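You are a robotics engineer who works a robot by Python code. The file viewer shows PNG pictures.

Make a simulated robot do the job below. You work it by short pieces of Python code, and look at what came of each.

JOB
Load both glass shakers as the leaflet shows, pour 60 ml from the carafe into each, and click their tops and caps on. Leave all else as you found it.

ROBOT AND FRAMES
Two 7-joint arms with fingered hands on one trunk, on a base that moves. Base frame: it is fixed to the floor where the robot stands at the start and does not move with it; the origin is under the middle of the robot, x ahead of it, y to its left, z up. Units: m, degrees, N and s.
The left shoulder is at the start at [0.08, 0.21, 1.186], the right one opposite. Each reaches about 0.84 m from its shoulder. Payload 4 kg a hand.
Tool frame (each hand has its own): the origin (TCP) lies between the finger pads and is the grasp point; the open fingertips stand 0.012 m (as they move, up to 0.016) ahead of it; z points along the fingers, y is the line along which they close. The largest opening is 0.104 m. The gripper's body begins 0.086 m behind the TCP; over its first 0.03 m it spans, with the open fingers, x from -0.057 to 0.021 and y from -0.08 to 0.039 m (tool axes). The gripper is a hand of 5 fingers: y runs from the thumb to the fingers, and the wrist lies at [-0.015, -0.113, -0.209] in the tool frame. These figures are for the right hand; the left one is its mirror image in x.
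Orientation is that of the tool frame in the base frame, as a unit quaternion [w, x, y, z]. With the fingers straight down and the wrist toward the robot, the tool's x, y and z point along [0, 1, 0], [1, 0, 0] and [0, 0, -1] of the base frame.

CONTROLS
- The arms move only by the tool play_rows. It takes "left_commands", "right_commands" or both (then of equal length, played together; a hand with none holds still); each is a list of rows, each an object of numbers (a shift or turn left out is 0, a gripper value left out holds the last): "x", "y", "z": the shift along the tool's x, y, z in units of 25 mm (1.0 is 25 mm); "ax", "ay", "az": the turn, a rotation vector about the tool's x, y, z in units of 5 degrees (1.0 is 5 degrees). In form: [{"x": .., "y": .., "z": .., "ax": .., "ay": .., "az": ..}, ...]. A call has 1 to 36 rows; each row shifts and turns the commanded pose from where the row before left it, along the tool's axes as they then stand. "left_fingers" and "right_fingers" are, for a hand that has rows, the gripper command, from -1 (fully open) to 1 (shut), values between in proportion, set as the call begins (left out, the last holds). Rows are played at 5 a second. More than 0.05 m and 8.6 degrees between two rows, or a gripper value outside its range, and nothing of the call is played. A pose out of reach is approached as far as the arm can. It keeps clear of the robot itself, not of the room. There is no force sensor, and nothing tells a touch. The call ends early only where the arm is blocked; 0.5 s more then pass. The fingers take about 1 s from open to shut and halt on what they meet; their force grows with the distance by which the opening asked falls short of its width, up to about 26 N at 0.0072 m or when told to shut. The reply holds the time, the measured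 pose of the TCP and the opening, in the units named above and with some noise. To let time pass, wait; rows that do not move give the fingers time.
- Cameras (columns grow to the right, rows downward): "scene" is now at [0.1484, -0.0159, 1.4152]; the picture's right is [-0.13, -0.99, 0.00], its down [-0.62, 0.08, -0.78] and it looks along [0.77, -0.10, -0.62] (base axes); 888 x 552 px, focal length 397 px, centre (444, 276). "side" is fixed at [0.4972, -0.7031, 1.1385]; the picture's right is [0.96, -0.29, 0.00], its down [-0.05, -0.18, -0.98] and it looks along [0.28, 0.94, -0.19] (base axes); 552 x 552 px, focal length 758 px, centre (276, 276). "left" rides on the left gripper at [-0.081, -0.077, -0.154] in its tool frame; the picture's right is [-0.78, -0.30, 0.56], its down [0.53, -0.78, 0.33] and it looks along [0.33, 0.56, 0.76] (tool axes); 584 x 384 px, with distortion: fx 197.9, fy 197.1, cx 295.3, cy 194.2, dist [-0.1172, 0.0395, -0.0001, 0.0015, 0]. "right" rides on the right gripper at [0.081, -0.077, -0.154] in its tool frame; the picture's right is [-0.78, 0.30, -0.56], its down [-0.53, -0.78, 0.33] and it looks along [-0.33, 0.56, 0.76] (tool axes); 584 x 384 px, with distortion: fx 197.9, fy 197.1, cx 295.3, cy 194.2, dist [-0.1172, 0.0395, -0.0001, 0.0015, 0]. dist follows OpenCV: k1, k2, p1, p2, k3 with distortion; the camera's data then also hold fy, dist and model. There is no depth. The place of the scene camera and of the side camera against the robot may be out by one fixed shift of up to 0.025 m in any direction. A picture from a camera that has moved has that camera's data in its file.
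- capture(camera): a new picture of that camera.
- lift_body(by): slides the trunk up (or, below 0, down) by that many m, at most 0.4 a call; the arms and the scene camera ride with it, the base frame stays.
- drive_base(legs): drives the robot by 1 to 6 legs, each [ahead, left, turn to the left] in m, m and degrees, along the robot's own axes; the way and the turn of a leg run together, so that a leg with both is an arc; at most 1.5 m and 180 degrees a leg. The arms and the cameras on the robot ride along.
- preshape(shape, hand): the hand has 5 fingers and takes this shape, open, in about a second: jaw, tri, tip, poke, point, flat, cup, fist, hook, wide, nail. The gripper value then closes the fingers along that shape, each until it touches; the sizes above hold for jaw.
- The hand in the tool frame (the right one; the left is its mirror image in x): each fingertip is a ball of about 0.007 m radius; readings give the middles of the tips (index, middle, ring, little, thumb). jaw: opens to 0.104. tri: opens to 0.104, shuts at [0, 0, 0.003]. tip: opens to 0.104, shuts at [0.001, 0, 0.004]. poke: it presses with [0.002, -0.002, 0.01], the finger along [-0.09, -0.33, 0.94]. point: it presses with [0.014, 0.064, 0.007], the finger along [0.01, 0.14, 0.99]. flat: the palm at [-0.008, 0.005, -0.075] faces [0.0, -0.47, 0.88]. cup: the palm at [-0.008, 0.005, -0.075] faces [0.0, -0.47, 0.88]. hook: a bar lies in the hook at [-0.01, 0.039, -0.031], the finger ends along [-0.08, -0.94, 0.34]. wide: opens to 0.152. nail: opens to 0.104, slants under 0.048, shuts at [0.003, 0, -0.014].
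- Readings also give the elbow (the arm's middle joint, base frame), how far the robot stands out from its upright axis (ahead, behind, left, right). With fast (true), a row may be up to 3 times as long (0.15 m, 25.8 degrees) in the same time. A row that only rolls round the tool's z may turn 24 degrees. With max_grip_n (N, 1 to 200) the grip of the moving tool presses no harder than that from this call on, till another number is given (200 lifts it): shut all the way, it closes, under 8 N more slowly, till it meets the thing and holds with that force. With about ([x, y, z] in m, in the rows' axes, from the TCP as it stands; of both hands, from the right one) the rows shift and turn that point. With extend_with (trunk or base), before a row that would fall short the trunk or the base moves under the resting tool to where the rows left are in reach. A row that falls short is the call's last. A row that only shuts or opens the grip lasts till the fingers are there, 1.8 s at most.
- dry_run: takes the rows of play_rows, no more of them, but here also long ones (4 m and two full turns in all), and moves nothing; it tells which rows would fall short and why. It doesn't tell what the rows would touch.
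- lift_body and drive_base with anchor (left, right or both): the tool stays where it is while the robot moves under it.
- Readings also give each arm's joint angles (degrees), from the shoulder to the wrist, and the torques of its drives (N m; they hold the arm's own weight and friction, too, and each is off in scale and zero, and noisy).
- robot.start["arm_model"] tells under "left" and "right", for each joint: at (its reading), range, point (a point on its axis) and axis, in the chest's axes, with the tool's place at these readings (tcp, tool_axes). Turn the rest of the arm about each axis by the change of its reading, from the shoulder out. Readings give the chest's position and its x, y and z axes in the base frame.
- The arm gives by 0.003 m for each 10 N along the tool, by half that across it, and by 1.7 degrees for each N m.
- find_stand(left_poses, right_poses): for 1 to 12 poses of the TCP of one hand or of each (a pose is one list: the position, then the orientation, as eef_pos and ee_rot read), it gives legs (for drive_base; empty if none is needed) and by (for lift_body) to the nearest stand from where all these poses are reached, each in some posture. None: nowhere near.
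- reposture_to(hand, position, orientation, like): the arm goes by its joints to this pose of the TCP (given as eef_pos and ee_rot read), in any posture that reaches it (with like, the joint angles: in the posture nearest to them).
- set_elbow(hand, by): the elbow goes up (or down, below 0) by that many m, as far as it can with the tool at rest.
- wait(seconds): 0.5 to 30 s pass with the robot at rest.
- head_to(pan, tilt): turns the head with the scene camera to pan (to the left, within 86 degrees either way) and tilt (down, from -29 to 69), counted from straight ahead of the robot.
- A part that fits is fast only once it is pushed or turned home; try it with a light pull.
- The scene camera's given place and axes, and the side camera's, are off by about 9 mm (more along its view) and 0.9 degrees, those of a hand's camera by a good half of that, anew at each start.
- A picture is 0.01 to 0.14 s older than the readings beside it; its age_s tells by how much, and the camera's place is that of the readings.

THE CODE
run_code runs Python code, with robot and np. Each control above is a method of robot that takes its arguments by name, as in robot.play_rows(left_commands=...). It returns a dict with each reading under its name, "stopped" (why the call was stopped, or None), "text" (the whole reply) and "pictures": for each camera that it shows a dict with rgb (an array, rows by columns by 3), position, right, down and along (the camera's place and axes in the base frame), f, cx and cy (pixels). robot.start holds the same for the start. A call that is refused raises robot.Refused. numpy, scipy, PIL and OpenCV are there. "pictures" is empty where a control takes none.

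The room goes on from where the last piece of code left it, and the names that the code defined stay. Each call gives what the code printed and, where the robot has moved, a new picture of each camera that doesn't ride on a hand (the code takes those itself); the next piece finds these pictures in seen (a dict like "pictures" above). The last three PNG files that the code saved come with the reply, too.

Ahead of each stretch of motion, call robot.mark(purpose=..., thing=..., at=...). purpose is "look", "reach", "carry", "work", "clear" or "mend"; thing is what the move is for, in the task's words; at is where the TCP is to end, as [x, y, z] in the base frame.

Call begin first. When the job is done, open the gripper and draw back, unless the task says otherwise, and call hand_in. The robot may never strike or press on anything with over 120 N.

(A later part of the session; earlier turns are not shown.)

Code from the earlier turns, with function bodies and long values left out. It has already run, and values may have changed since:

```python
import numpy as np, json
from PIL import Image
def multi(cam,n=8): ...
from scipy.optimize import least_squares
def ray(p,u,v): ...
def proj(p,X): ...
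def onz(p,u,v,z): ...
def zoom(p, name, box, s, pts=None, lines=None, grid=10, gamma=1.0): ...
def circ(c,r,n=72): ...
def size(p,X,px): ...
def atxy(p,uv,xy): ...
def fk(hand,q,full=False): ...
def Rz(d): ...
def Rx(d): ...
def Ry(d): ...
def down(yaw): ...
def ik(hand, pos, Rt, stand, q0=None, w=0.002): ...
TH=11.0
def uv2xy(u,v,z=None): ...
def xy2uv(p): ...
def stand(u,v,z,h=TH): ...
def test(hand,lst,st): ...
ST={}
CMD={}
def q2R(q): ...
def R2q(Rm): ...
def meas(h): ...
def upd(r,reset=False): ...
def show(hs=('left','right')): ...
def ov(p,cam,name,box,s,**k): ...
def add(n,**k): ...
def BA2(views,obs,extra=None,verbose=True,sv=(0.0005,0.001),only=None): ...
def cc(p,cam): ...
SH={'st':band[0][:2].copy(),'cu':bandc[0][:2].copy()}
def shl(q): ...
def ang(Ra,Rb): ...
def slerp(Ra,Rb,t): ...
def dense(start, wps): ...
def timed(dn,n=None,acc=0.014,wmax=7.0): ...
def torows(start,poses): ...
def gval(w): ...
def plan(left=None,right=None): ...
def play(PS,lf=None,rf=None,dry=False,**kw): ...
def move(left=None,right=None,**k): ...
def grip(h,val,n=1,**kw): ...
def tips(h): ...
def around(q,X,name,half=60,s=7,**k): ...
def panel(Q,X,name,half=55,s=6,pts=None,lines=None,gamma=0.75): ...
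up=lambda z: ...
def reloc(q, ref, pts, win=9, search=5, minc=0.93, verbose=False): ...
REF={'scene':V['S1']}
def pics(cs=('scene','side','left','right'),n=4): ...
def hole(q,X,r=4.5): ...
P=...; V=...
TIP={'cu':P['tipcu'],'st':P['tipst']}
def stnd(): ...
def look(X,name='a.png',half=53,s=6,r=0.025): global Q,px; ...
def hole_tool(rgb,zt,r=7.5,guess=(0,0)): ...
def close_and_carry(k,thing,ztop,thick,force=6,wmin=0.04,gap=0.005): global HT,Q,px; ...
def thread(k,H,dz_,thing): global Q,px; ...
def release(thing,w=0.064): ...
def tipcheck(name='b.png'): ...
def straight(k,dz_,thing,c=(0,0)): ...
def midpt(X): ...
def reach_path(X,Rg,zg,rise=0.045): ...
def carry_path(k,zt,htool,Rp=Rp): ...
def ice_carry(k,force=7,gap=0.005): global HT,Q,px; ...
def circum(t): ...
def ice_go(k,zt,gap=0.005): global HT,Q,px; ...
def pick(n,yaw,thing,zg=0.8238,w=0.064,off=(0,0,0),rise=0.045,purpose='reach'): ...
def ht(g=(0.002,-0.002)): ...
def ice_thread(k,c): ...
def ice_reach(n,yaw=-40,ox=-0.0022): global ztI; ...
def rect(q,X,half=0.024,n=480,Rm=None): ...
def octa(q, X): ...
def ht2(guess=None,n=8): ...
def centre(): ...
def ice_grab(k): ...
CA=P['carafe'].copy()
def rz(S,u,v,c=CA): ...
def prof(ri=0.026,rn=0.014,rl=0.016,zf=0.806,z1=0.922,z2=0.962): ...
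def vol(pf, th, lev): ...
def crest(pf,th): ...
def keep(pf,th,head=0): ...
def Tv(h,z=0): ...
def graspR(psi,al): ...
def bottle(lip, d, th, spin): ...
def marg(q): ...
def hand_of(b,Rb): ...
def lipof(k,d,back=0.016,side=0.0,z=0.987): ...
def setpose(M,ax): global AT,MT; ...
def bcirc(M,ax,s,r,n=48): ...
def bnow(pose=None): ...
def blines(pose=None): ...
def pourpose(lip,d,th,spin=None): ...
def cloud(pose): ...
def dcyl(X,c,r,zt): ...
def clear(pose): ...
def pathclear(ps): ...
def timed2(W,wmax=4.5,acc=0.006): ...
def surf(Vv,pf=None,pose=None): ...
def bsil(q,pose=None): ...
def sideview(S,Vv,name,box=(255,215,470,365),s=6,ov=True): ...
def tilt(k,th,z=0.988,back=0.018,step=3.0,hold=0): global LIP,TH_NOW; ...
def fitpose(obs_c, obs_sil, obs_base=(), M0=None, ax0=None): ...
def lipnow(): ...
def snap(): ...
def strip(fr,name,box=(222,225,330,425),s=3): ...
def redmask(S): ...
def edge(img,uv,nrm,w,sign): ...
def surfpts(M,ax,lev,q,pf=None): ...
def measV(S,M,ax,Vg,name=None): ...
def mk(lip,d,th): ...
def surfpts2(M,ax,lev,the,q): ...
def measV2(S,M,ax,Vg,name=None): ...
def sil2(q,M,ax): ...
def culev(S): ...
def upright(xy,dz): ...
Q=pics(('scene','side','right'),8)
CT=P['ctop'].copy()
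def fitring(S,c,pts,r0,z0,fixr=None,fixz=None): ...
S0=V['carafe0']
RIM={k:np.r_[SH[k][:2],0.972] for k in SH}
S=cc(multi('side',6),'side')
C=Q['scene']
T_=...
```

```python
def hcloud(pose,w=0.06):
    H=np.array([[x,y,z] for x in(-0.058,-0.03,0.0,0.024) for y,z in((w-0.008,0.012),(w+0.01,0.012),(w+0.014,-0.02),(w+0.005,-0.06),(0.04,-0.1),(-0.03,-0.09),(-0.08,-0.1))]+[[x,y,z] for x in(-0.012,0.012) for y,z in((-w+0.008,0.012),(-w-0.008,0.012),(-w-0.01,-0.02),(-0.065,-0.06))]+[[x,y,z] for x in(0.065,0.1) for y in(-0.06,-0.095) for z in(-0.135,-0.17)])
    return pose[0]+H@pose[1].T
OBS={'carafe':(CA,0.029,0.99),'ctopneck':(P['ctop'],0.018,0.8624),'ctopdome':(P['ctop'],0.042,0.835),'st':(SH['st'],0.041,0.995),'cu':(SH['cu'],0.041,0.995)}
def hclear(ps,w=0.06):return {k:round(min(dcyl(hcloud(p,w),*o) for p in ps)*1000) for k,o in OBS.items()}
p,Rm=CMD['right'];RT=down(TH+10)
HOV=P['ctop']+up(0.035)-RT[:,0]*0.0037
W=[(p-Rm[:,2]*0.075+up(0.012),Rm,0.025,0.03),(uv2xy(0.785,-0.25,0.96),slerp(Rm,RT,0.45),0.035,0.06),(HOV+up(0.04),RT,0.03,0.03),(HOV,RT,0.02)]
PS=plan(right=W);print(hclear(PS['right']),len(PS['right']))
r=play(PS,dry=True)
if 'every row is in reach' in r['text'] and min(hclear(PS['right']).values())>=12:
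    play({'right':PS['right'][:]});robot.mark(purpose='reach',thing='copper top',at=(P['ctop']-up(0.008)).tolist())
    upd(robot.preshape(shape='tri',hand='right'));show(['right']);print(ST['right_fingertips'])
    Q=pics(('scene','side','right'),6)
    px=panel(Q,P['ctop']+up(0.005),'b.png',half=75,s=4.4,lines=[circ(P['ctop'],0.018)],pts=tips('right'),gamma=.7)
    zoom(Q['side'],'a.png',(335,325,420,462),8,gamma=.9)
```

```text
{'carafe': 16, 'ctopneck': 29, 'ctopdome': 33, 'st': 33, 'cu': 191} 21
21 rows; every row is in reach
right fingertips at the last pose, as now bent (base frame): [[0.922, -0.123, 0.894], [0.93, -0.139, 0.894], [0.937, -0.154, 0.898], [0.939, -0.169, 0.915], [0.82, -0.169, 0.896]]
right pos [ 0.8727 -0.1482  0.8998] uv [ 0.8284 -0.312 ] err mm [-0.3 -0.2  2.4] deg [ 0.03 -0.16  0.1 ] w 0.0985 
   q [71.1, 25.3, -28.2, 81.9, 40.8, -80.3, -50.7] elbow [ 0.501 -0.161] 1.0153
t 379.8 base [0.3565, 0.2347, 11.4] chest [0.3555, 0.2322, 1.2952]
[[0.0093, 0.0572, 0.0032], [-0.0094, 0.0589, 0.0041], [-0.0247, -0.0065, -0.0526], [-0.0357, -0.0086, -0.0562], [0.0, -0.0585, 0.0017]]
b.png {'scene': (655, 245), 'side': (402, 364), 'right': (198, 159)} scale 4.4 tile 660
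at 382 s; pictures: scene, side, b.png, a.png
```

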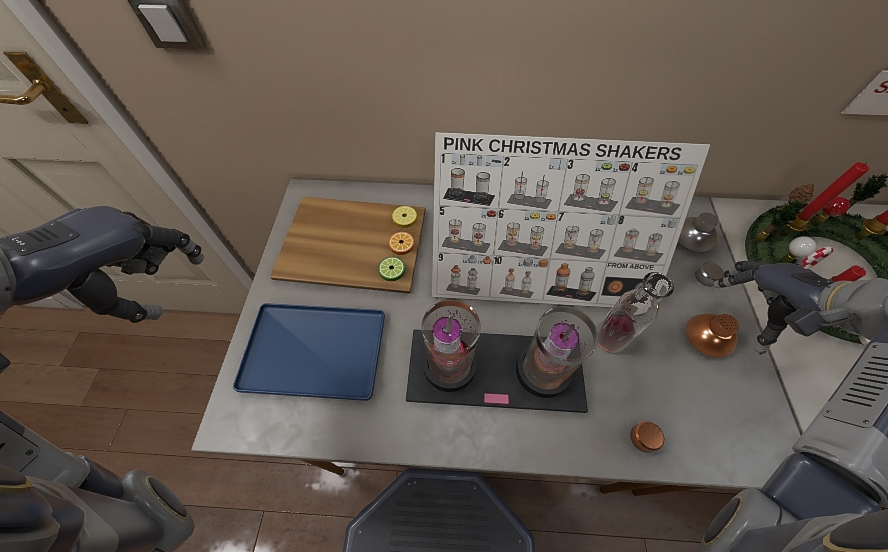

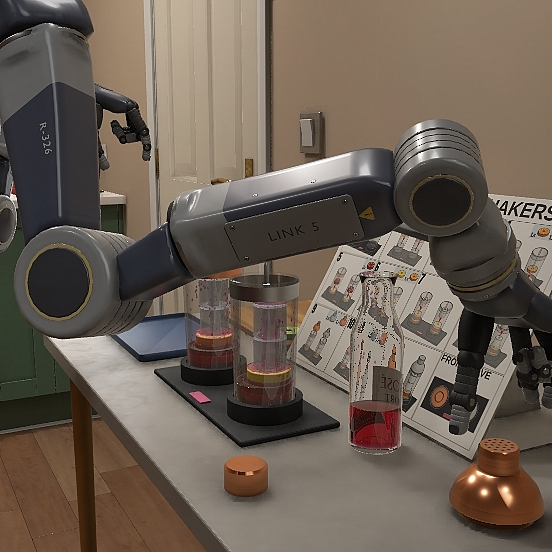

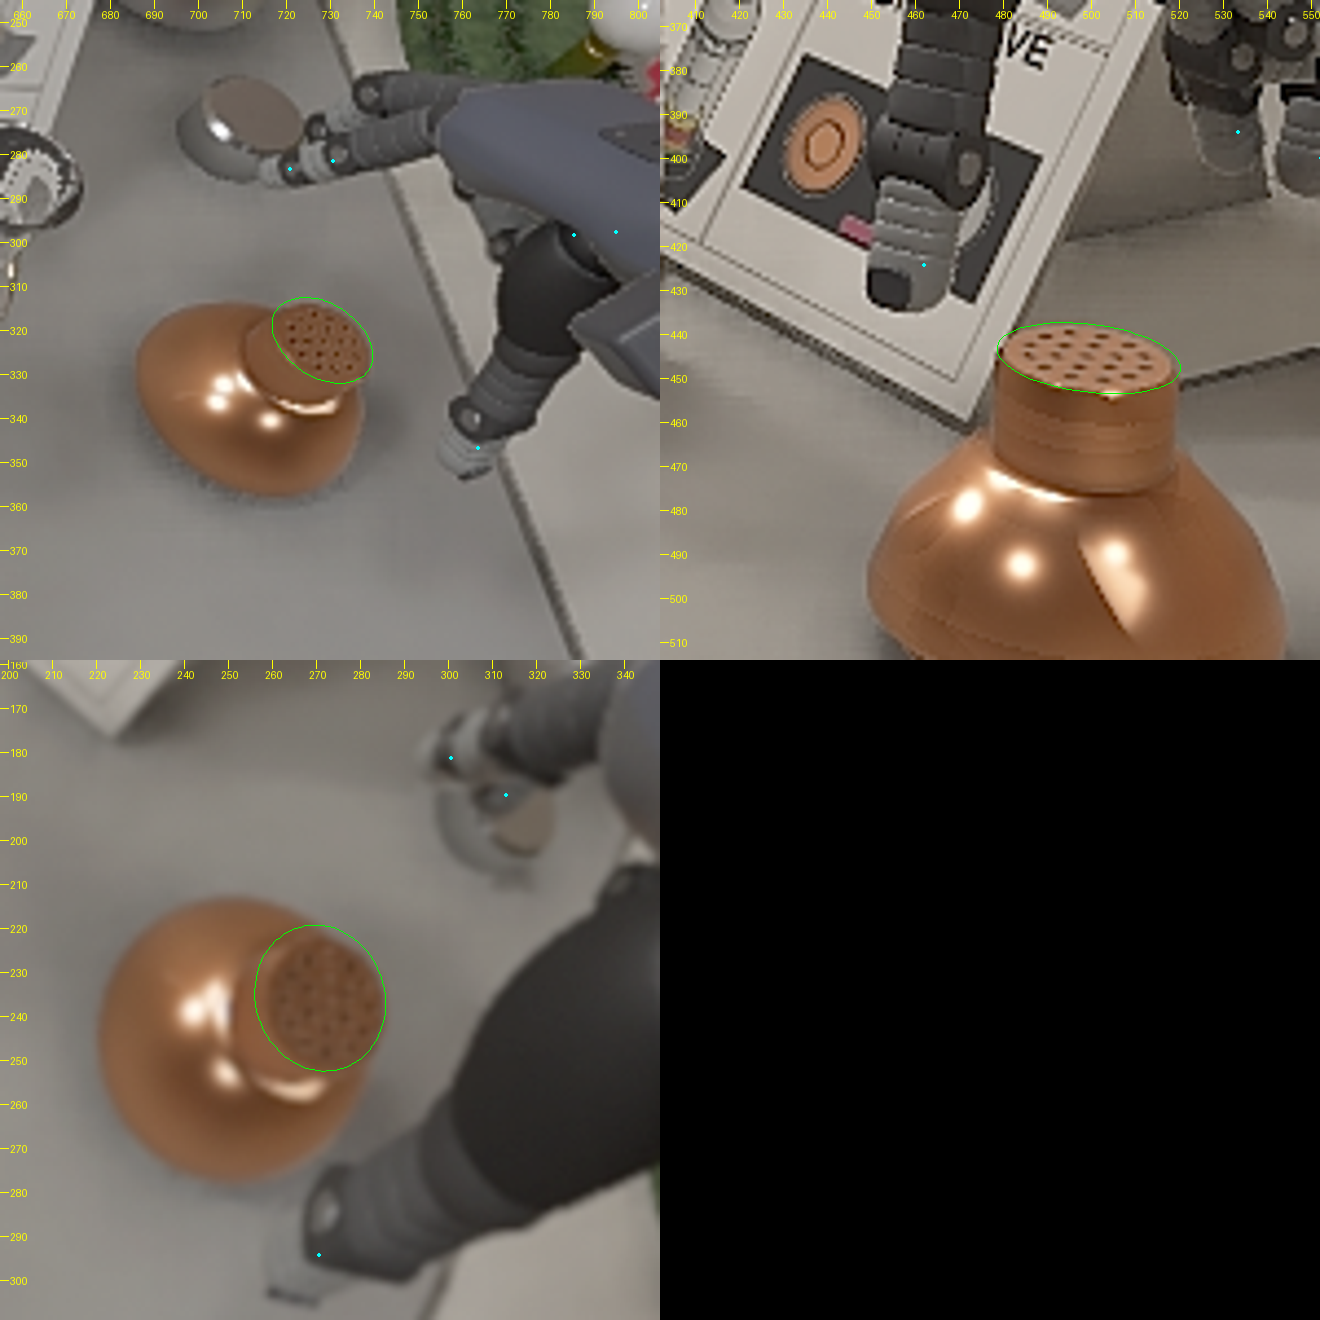

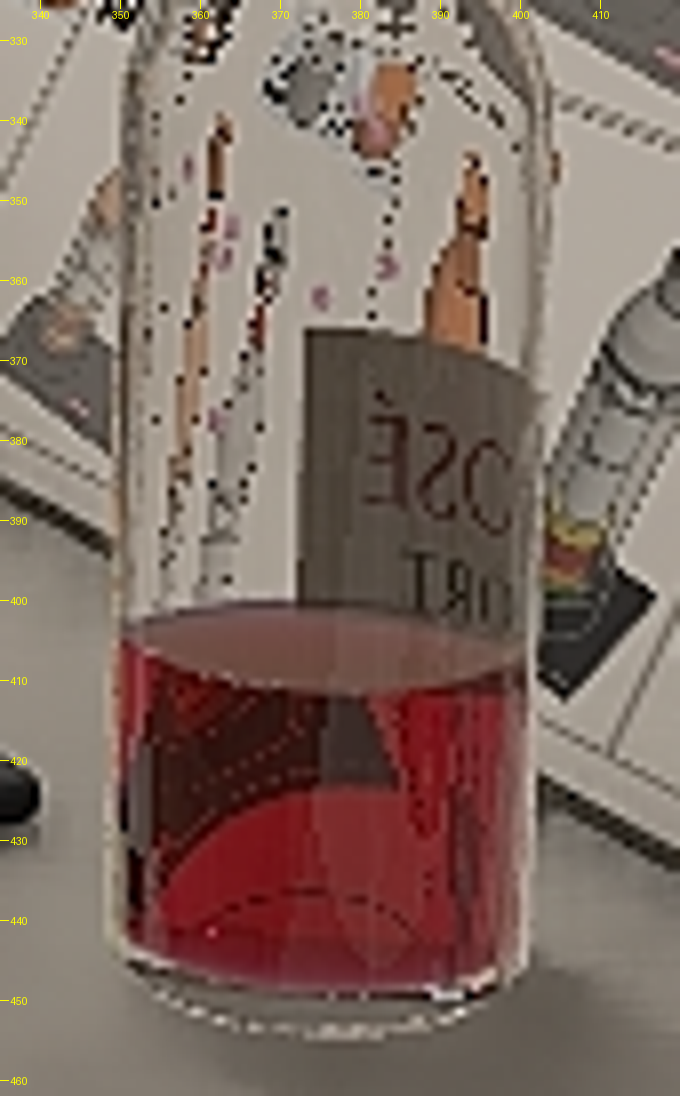

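```python
S=cc(multi('side',10),'side');V['carafe1']=S
zoom(S,'a.png',(340,385,412,460),14,gamma=.8,pts=proj(S,np.vstack([circ(np.r_[CA[:2],z],0.026)[::2] for z in(0.8465,)])))
print([round(rz(S,376,v)[1],4) for v in(349.8,406)])
for v in(356.6,411.7):
    o,d=ray(S,376,v);t=(np.linalg.norm(CA[:2]-o[:2])-0.026)/np.linalg.norm(d[:2]);print('near',(o+t*d)[2])
for v in(343,400.2):
    o,d=ray(S,376,v);t=(np.linalg.norm(CA[:2]-o[:2])+0.026)/np.linalg.norm(d[:2]);print('far',(o+t*d)[2])
zoom(S,'b.png',(175,270,310,425),7.5,gamma=.7)
```

```text
[np.float64(0.9074), np.float64(0.8433)]
near 0.9074254595382432
near 0.8464284779843806
far 0.9077521692465106
far 0.840608573746104
at 386 s; pictures: a.png, b.png
```

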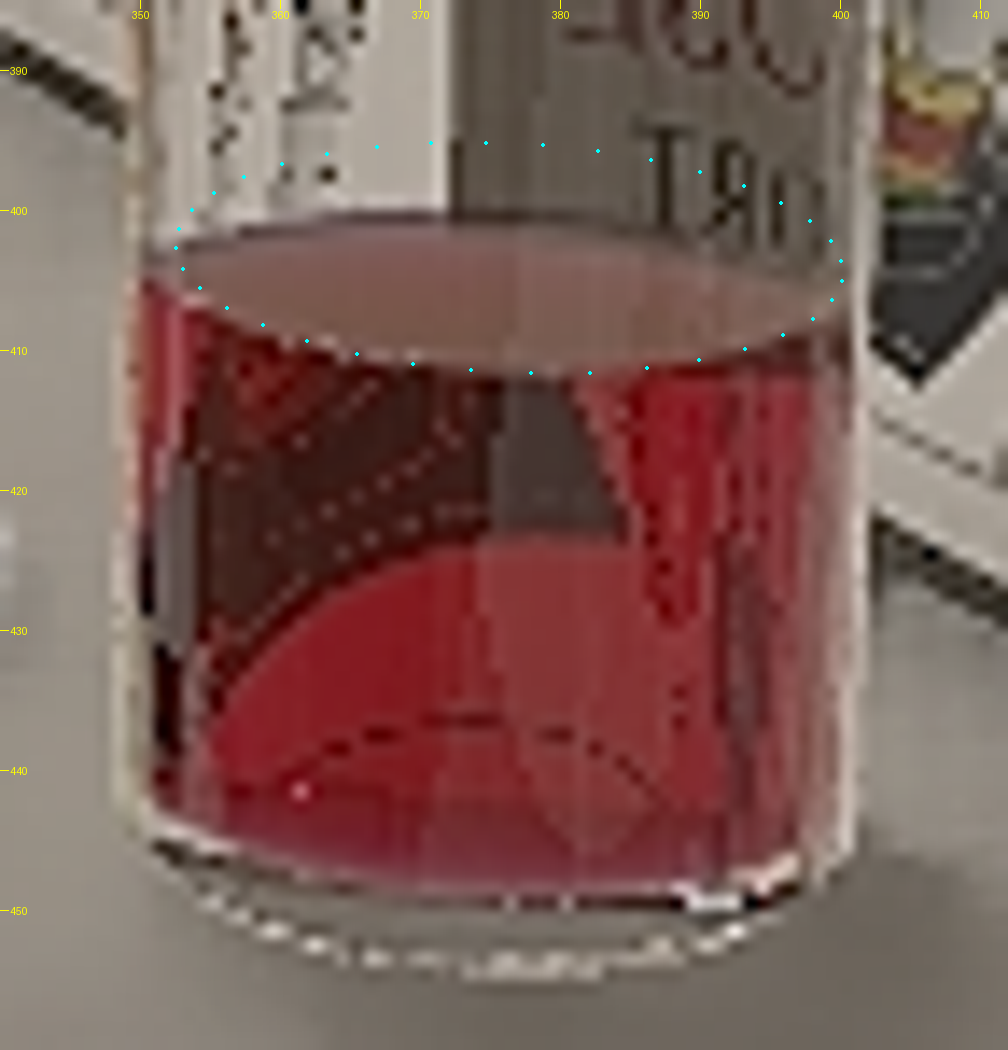

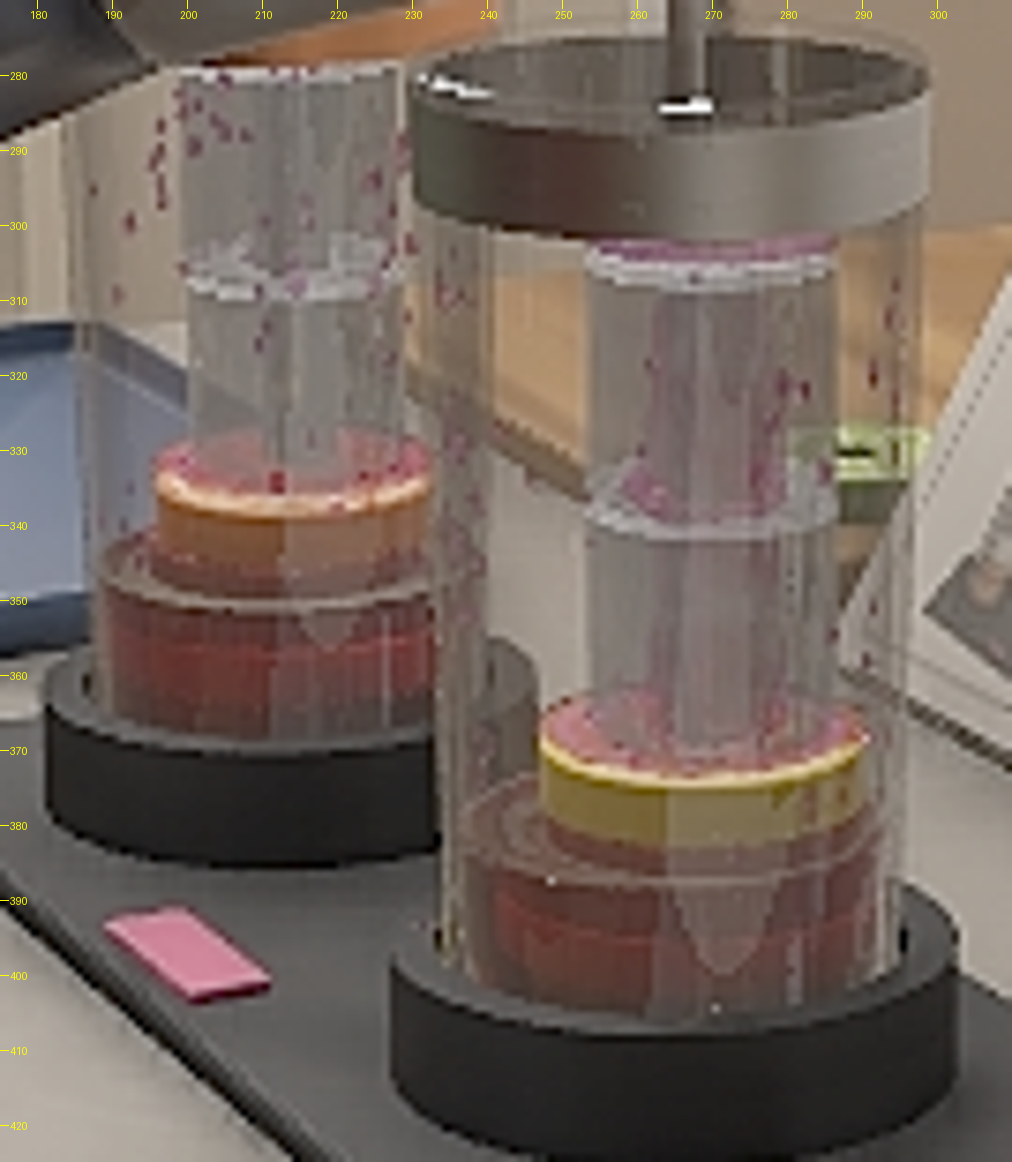

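```python
G=np.r_[HOV[:2],0.853]
move(right=[(G,RT,0.015)],rf=gval(0.062));show(['right'])
S=cc(multi('side',3),'side');zoom(S,'a.png',(440,400,552,535),7,gamma=.6)
grip('right',1.0,max_grip_n=200);show(['right']);print(ST['right_fingertips'])
Q=pics(('scene','side','right'),6)
TOPL=lambda c:[circ(c,0.018),circ(c-up(0.0552),0.042),circ(c-up(0.063),0.0355)]
px=panel(Q,P['ctop']-up(0.02),'b.png',half=66,s=5,lines=TOPL(P['ctop'])[:2],gamma=.7)
```

```text
right pos [ 0.8728 -0.1487  0.8536] uv [ 0.8284 -0.3125] err mm [-0.2 -0.7  0.6] deg [ 0.03 -0.16  0.1 ] w 0.0596 
   q [70.7, 23.0, -27.9, 75.7, 40.9, -74.0, -55.9] elbow [ 0.5   -0.146] 1.0133
t 390.6 base [0.3565, 0.2347, 11.4] chest [0.3555, 0.2322, 1.2952]
right pos [ 0.8728 -0.1488  0.8536] uv [ 0.8284 -0.3126] err mm [-0.2 -0.8  0.6] deg [ 0.09 -0.06  0.1 ] w 0.029 
   q [70.7, 23.0, -27.9, 75.7, 40.8, -74.0, -55.9] elbow [ 0.5   -0.146] 1.0133
t 393.2 base [0.3565, 0.2347, 11.4] chest [0.3556, 0.2321, 1.2952]
[[0.0089, 0.0199, 0.004], [-0.0086, 0.0194, 0.004], [-0.0241, -0.0072, -0.058], [-0.037, -0.0071, -0.0632], [-0.0004, -0.0245, 0.0031]]
b.png {'scene': (655, 261), 'side': (420, 400), 'right': (217, 163)} scale 5 tile 660
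at 395 s; pictures: scene, side, a.png, b.png
```

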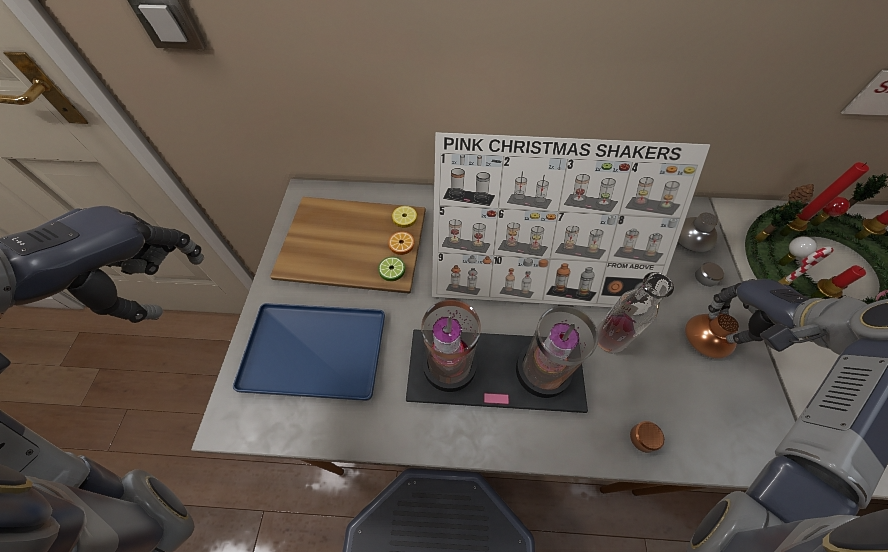

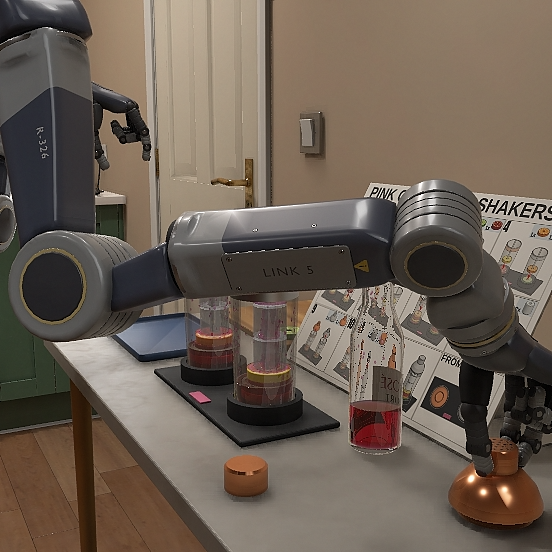

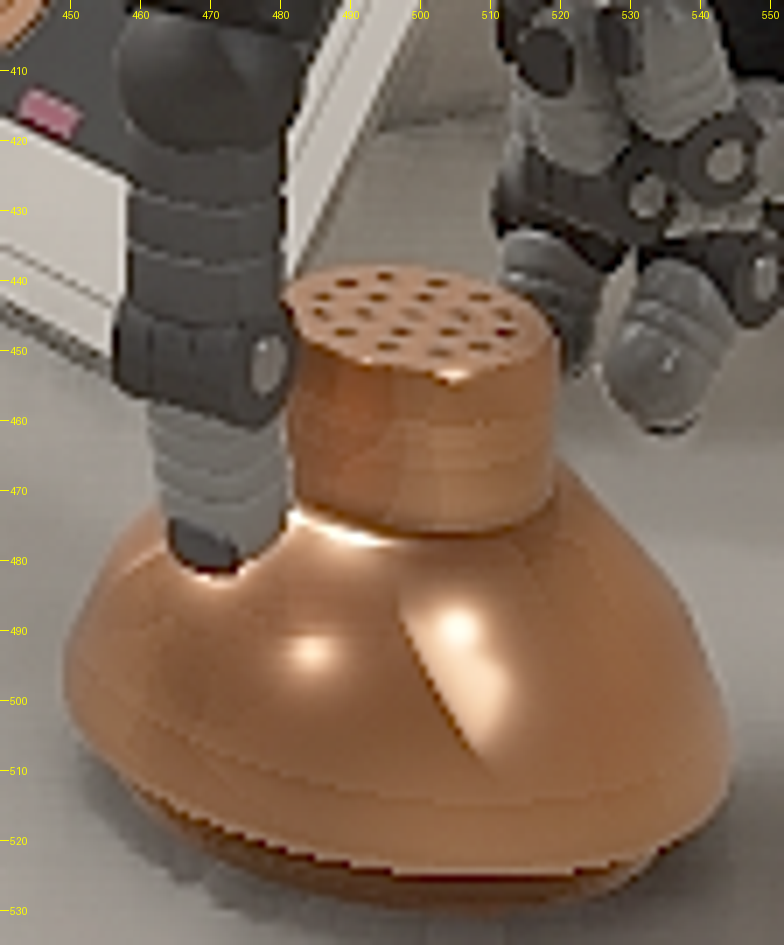

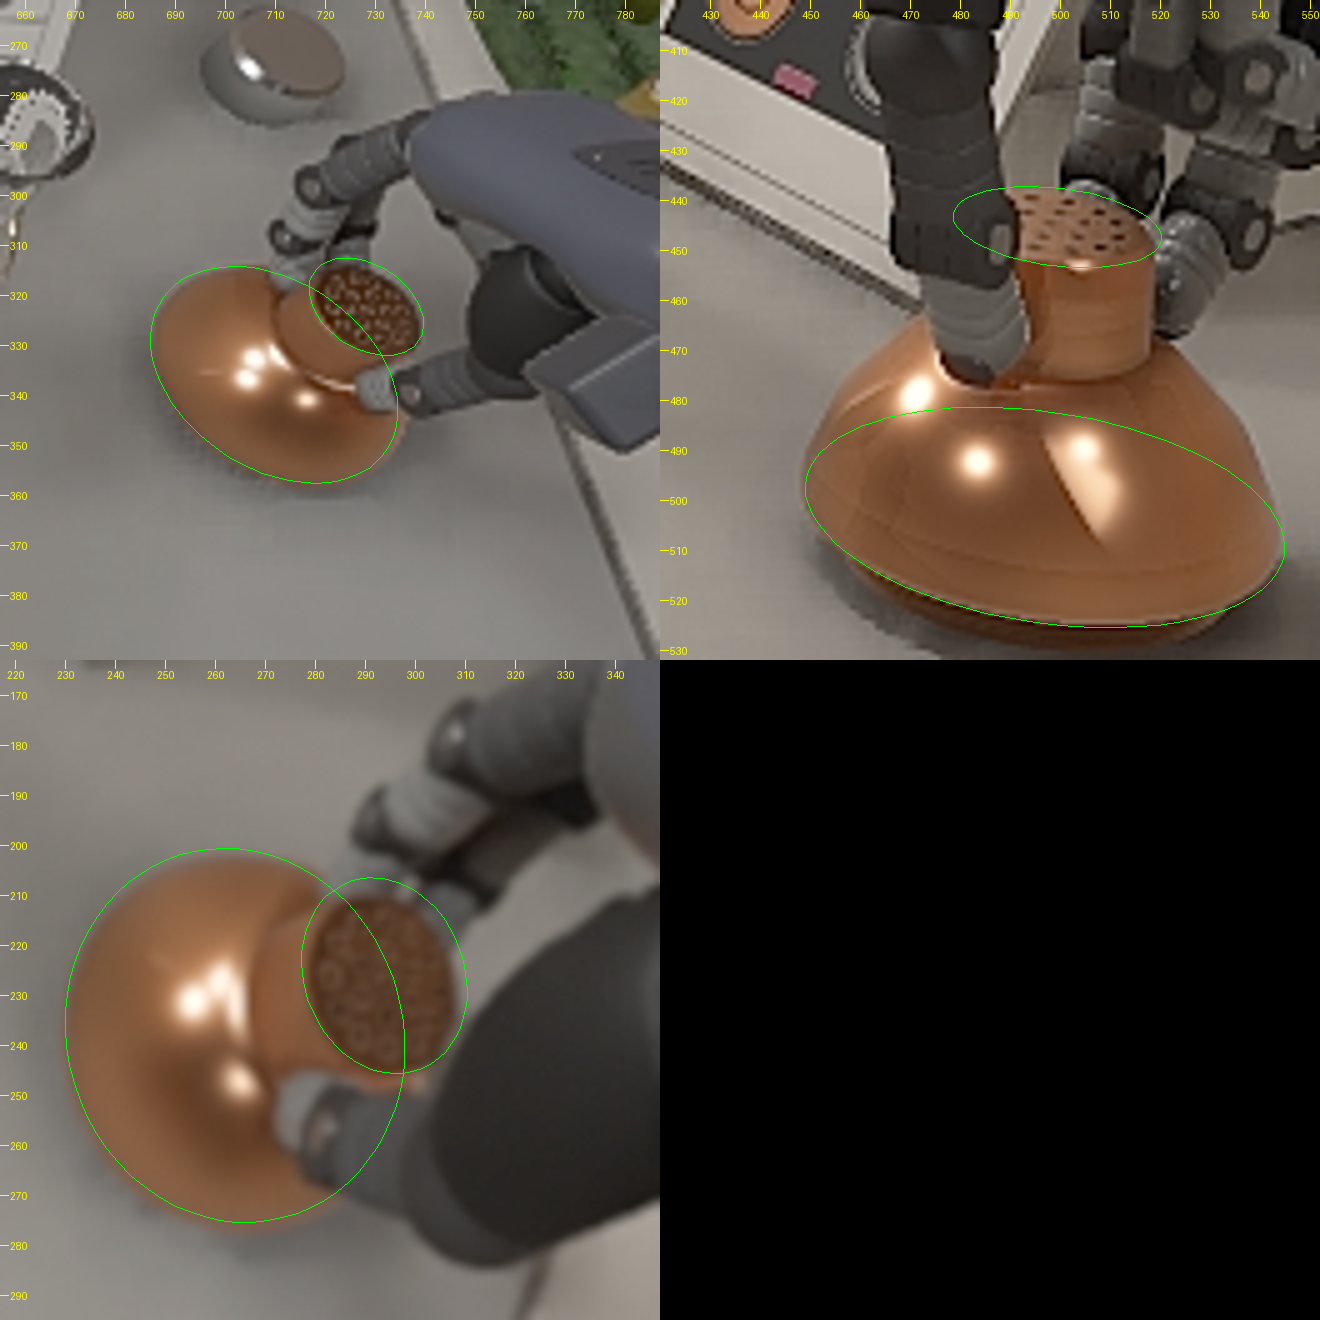

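```python
V['top_g']=Q
TT=RT.T@(P['ctop']-G);print('top centre in tool',TT)
def seatpose(k,Rm,dz,off=(0,0)):
    return RIM[k]+[off[0],off[1],0.0552+dz]-Rm@TT,Rm
RC=down(TH+45)
robot.mark(purpose='carry',thing='copper top',at=seatpose('cu',RC,0)[0].tolist())
old={h:CMD[h] for h in CMD}
upd(robot.lift_body(by=0.08),reset=True);dzb=ST['chest position'][2]-1.2952;print('rise',dzb);show(['left','right'])
p,Rm=CMD['right']
W=[(np.r_[p[:2],1.075],slerp(Rm,RC,0.1),0.035,0.05),(seatpose('cu',RC,0.06)[0],RC,0.04,0.025),(*seatpose('cu',RC,0.015),0.015)]
PS=plan(right=W)
def topcloud(pose):
    c=pose[0]+pose[1]@TT;return np.vstack([circ(c-up(0.0552),0.042),circ(c-up(0.063),0.0355)])
print({k:round(min(dcyl(topcloud(p_),*OBS[k]) for p_ in PS['right'])*1000) for k in('carafe','st')},'cu rim',min(dcyl(topcloud(p_),SH['cu'],0.041,0.972) for p_ in PS['right']),'tip',min(dcyl(topcloud(p_),TIP['cu'],0.003,0.995) for p_ in PS['right']))
r=play(PS,dry=True)
```

```text
top centre in tool [ 0.0037 -0.     -0.0094]
rise 0.0797000000000001
left pos [0.6205 0.5877 1.1801] uv [0.7212 0.4585] err mm [0. 0. 0.] deg [0. 0. 0.] w 0.0545 
   q [77.4, 21.4, -24.1, 132.6, 66.6, -114.6, -28.6] elbow [0.481 0.46 ] 1.0908
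right pos [ 0.8728 -0.1493  0.9327] uv [ 0.8283 -0.3131] err mm [0. 0. 0.] deg [0. 0. 0.] w 0.0233 
   q [72.4, 23.2, -30.4, 75.6, 41.6, -73.3, -55.5] elbow [ 0.496 -0.15 ] 1.0949
t 396.7 base [0.3565, 0.2347, 11.4] chest [0.3565, 0.2318, 1.3749]
{'carafe': 32, 'st': 28} cu rim 0.007200000000000095 tip 0.02902230623234816
20 rows; every row is in reach
right fingertips at the last pose, as now bent (base frame): [[0.708, 0.316, 1.028], [0.723, 0.304, 1.028], [0.724, 0.277, 1.098], [0.734, 0.269, 1.103], [0.693, 0.275, 1.029]]
at 397 s; pictures: scene, side
```

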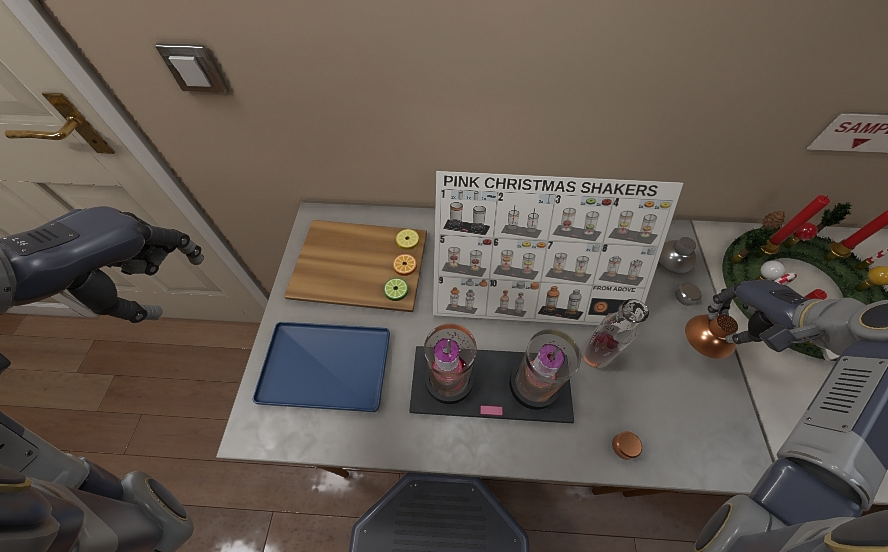

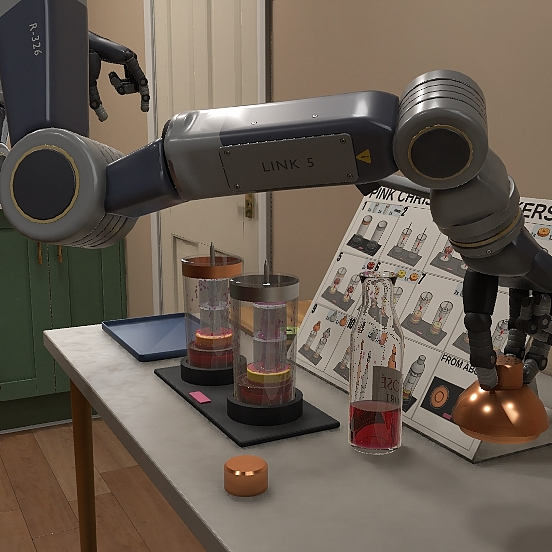

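```python
REF['scene']=cc(multi('scene',8),'scene')
Q=pics(('scene','side','right'),6);print(ST['right_fingertips'])
tc=CMD['right'][0]+CMD['right'][1]@TT
px=panel(Q,tc-up(0.02),'b.png',half=66,s=5,lines=TOPL(tc),gamma=.7)
C=Q['scene'];zoom(C,'a.png',(410,310,600,415),6.5,gamma=.7,pts=proj(C,np.vstack([circ(RIM[k],0.039)[::2] for k in SH])))
```

```text
[[0.0101, 0.0202, 0.0042], [-0.0092, 0.0179, 0.0045], [-0.0256, -0.0039, -0.0658], [-0.0367, -0.005, -0.0704], [-0.0006, -0.0234, 0.0023]]
b.png {'scene': (655, 261), 'side': (420, 316), 'right': (219, 165)} scale 5 tile 660
at 403 s; pictures: b.png, a.png
```

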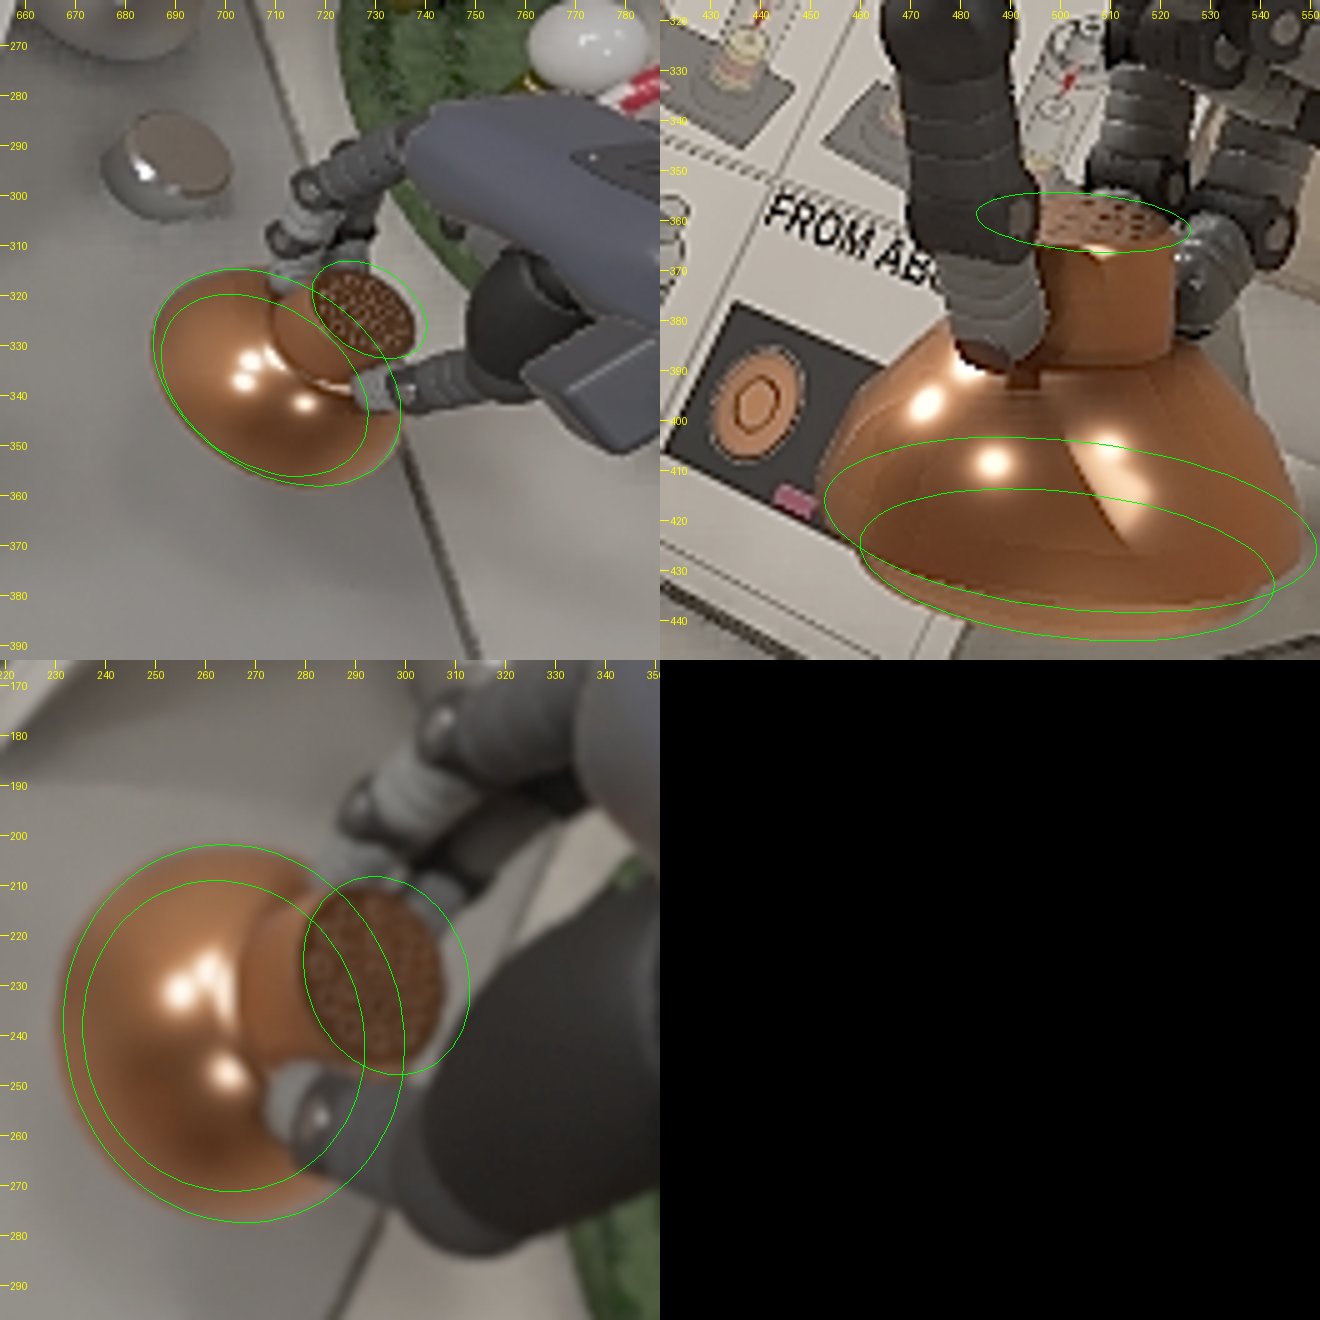

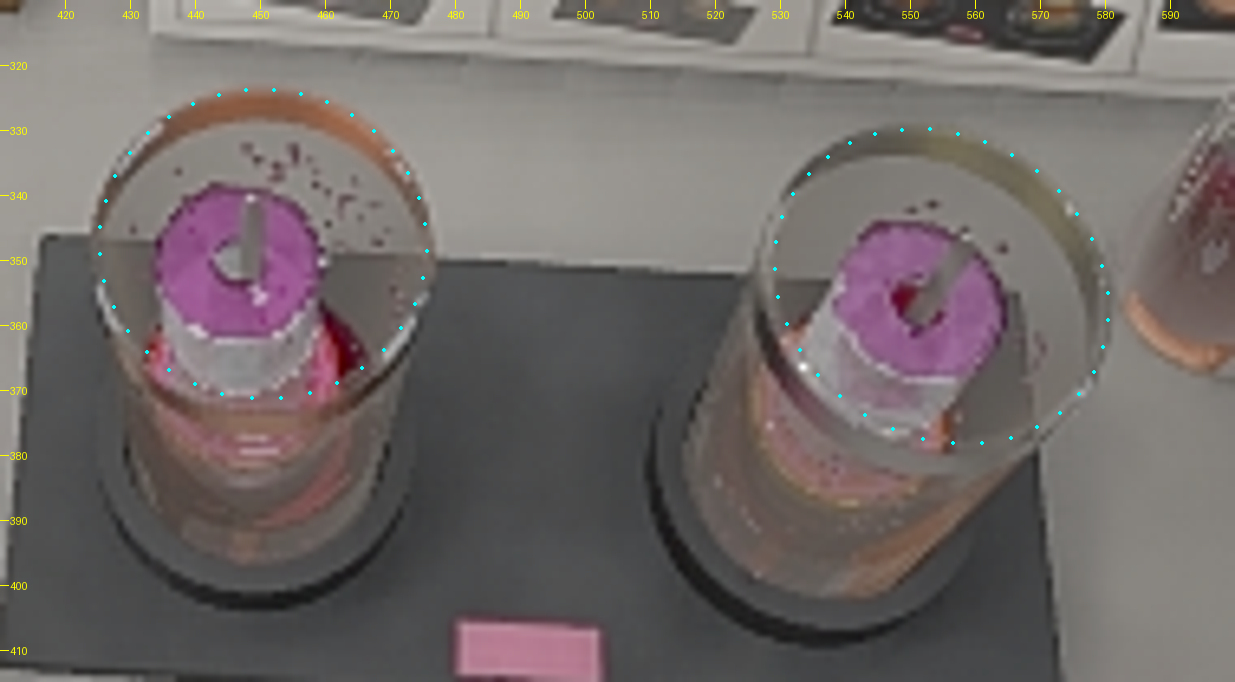

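```python
play(PS);show(['right'])
Q=pics(('scene','side','right'),8);V['cu_hover']=Q
def topview(Q,k,tc=None,name='b.png'):
    tc=CMD['right'][0]+CMD['right'][1]@TT if tc is None else tc
    ims=[]
    for c,half,s in(('scene',44,7.5),('side',44,7.5),('right',66,5)):
        q=Q[c];m=proj(q,tc-up(0.045))[0].astype(int)
        ims.append(zoom(q,None,(m[0]-half,m[1]-half,m[0]+half,m[1]+half),s,gamma=.7,pts=proj(q,np.vstack([circ(tc-up(0.0552),0.042)[::2],circ(tc,0.018)[::4],circ(RIM[k]-up(0.021),0.0406)[::2]]))))
    o=Image.new('RGB',(1320,1320))
    for i,im in enumerate(ims):o.paste(im,((i%2)*660,(i//2)*660))
    o.save(name)
topview(Q,'cu')
```

```text
right pos [0.706  0.2946 1.031 ] uv [0.7492 0.1545] err mm [ 0.8  1.2 -1.8] deg [0.03 0.11 0.03] w 0.0233 
   q [35.3, 0.8, -64.1, 119.2, 10.2, -83.6, -13.4] elbow [ 0.46  -0.062] 1.074
t 411.5 base [0.3565, 0.2347, 11.4] chest [0.3553, 0.2319, 1.3767]
at 414 s; pictures: scene, side, b.png
```

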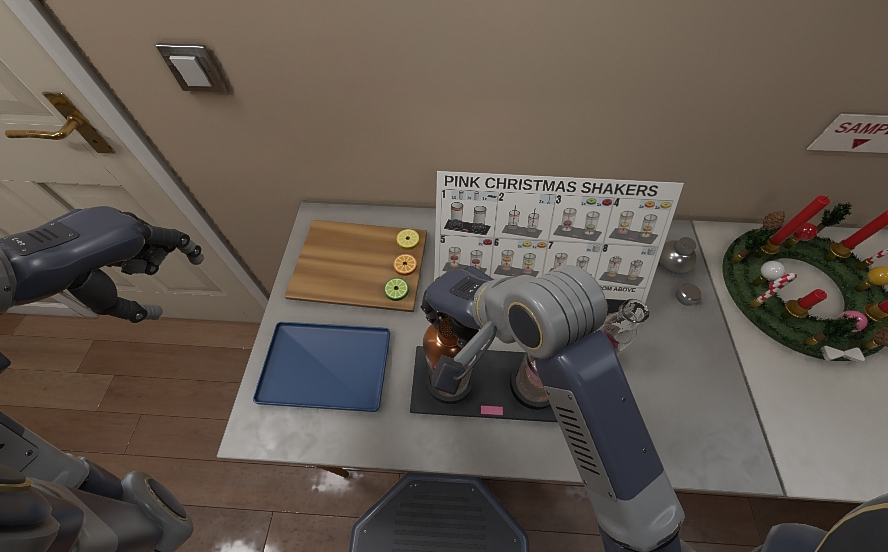

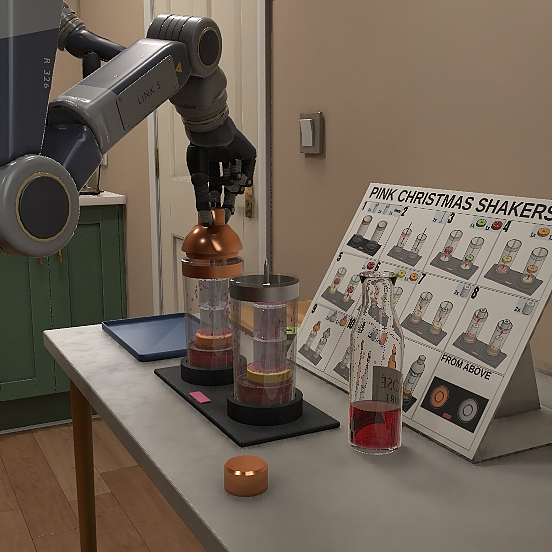

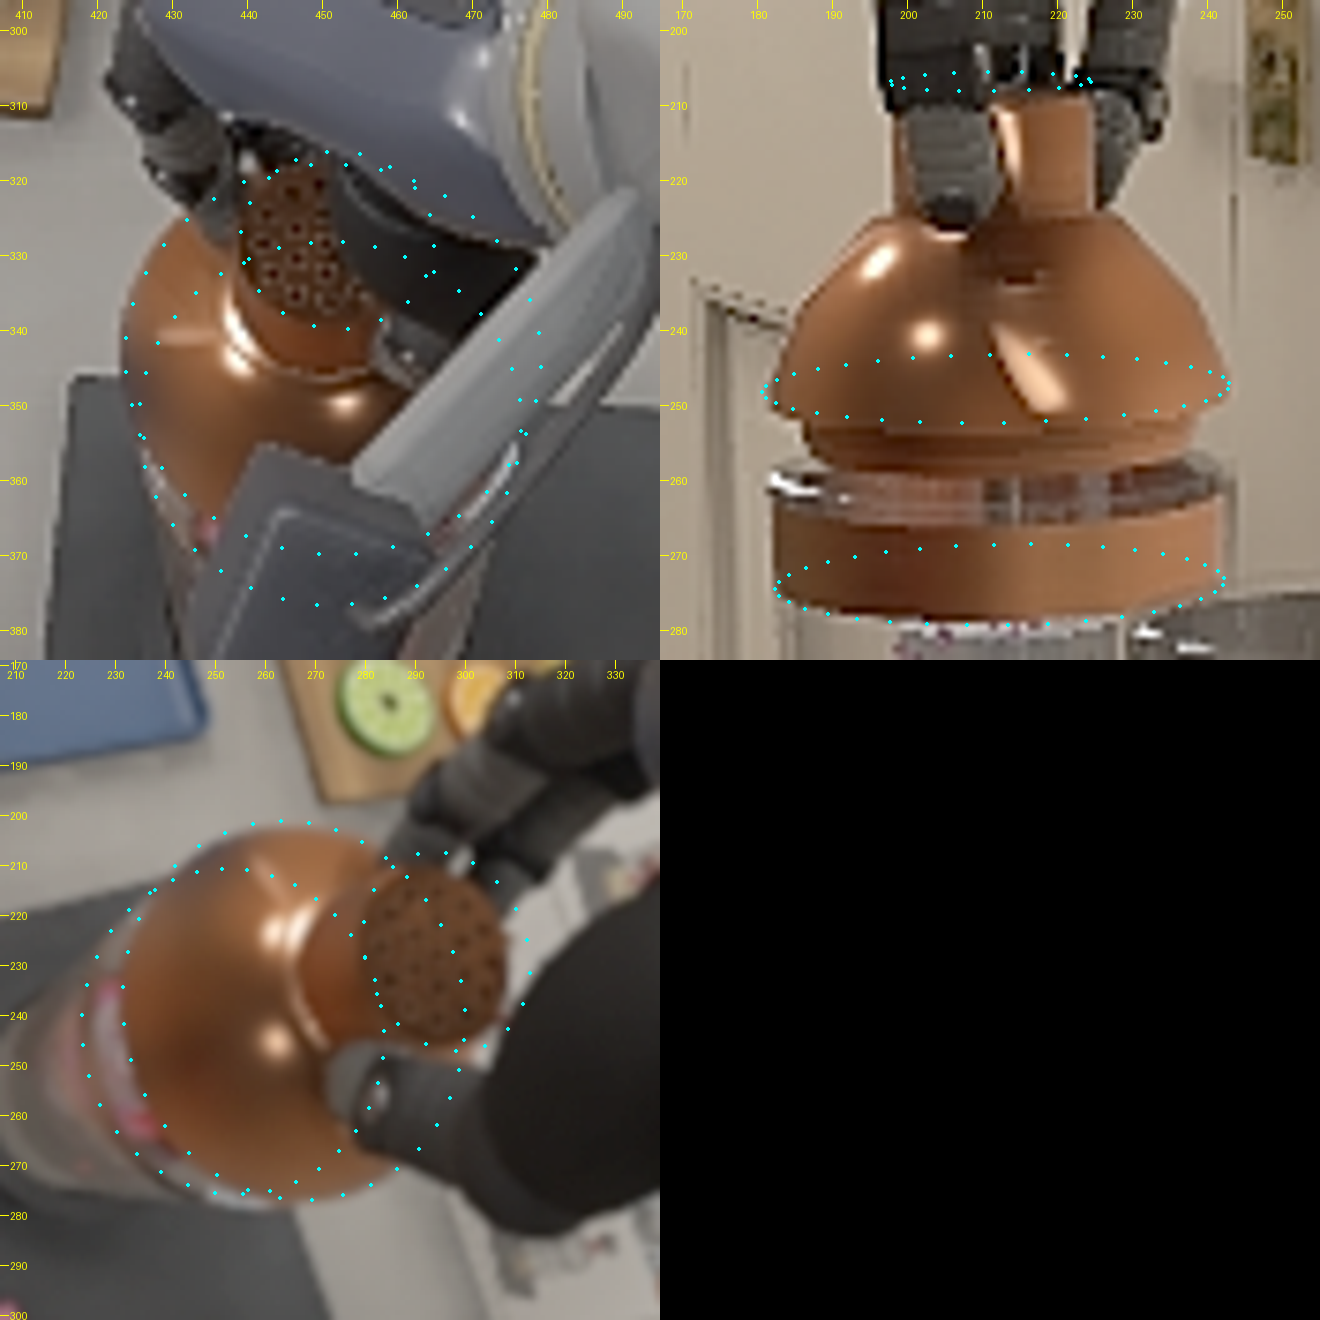

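```python
robot.mark(purpose='work',thing='click the copper top on',at=seatpose('cu',RC,0)[0].tolist())
move(right=[(*seatpose('cu',RC,0.002),0.004)]);show(['right']);print(ST['right_fingertips'],ST['right_joint torques'])
Q=pics(('scene','side','right'),6);topview(Q,'cu')
```

```text
right pos [0.7057 0.2928 1.0203] uv [0.7486 0.1528] err mm [ 0.5 -0.6  0.5] deg [0.14 0.08 0.03] w 0.0228 
   q [36.1, -2.6, -62.8, 118.0, 8.9, -81.4, -17.1] elbow [ 0.446 -0.05 ] 1.0766
t 415.5 base [0.3565, 0.2347, 11.4] chest [0.3552, 0.2334, 1.3755]
[[0.0101, 0.019, 0.0036], [-0.009, 0.018, 0.0041], [-0.0256, -0.0039, -0.0658], [-0.0367, -0.005, -0.0704], [-0.0031, -0.0232, 0.0023]] [0.65, 2.08, -0.14, 6.16, 0.33, 0.9, -0.01]
at 418 s; pictures: scene, side, b.png
```

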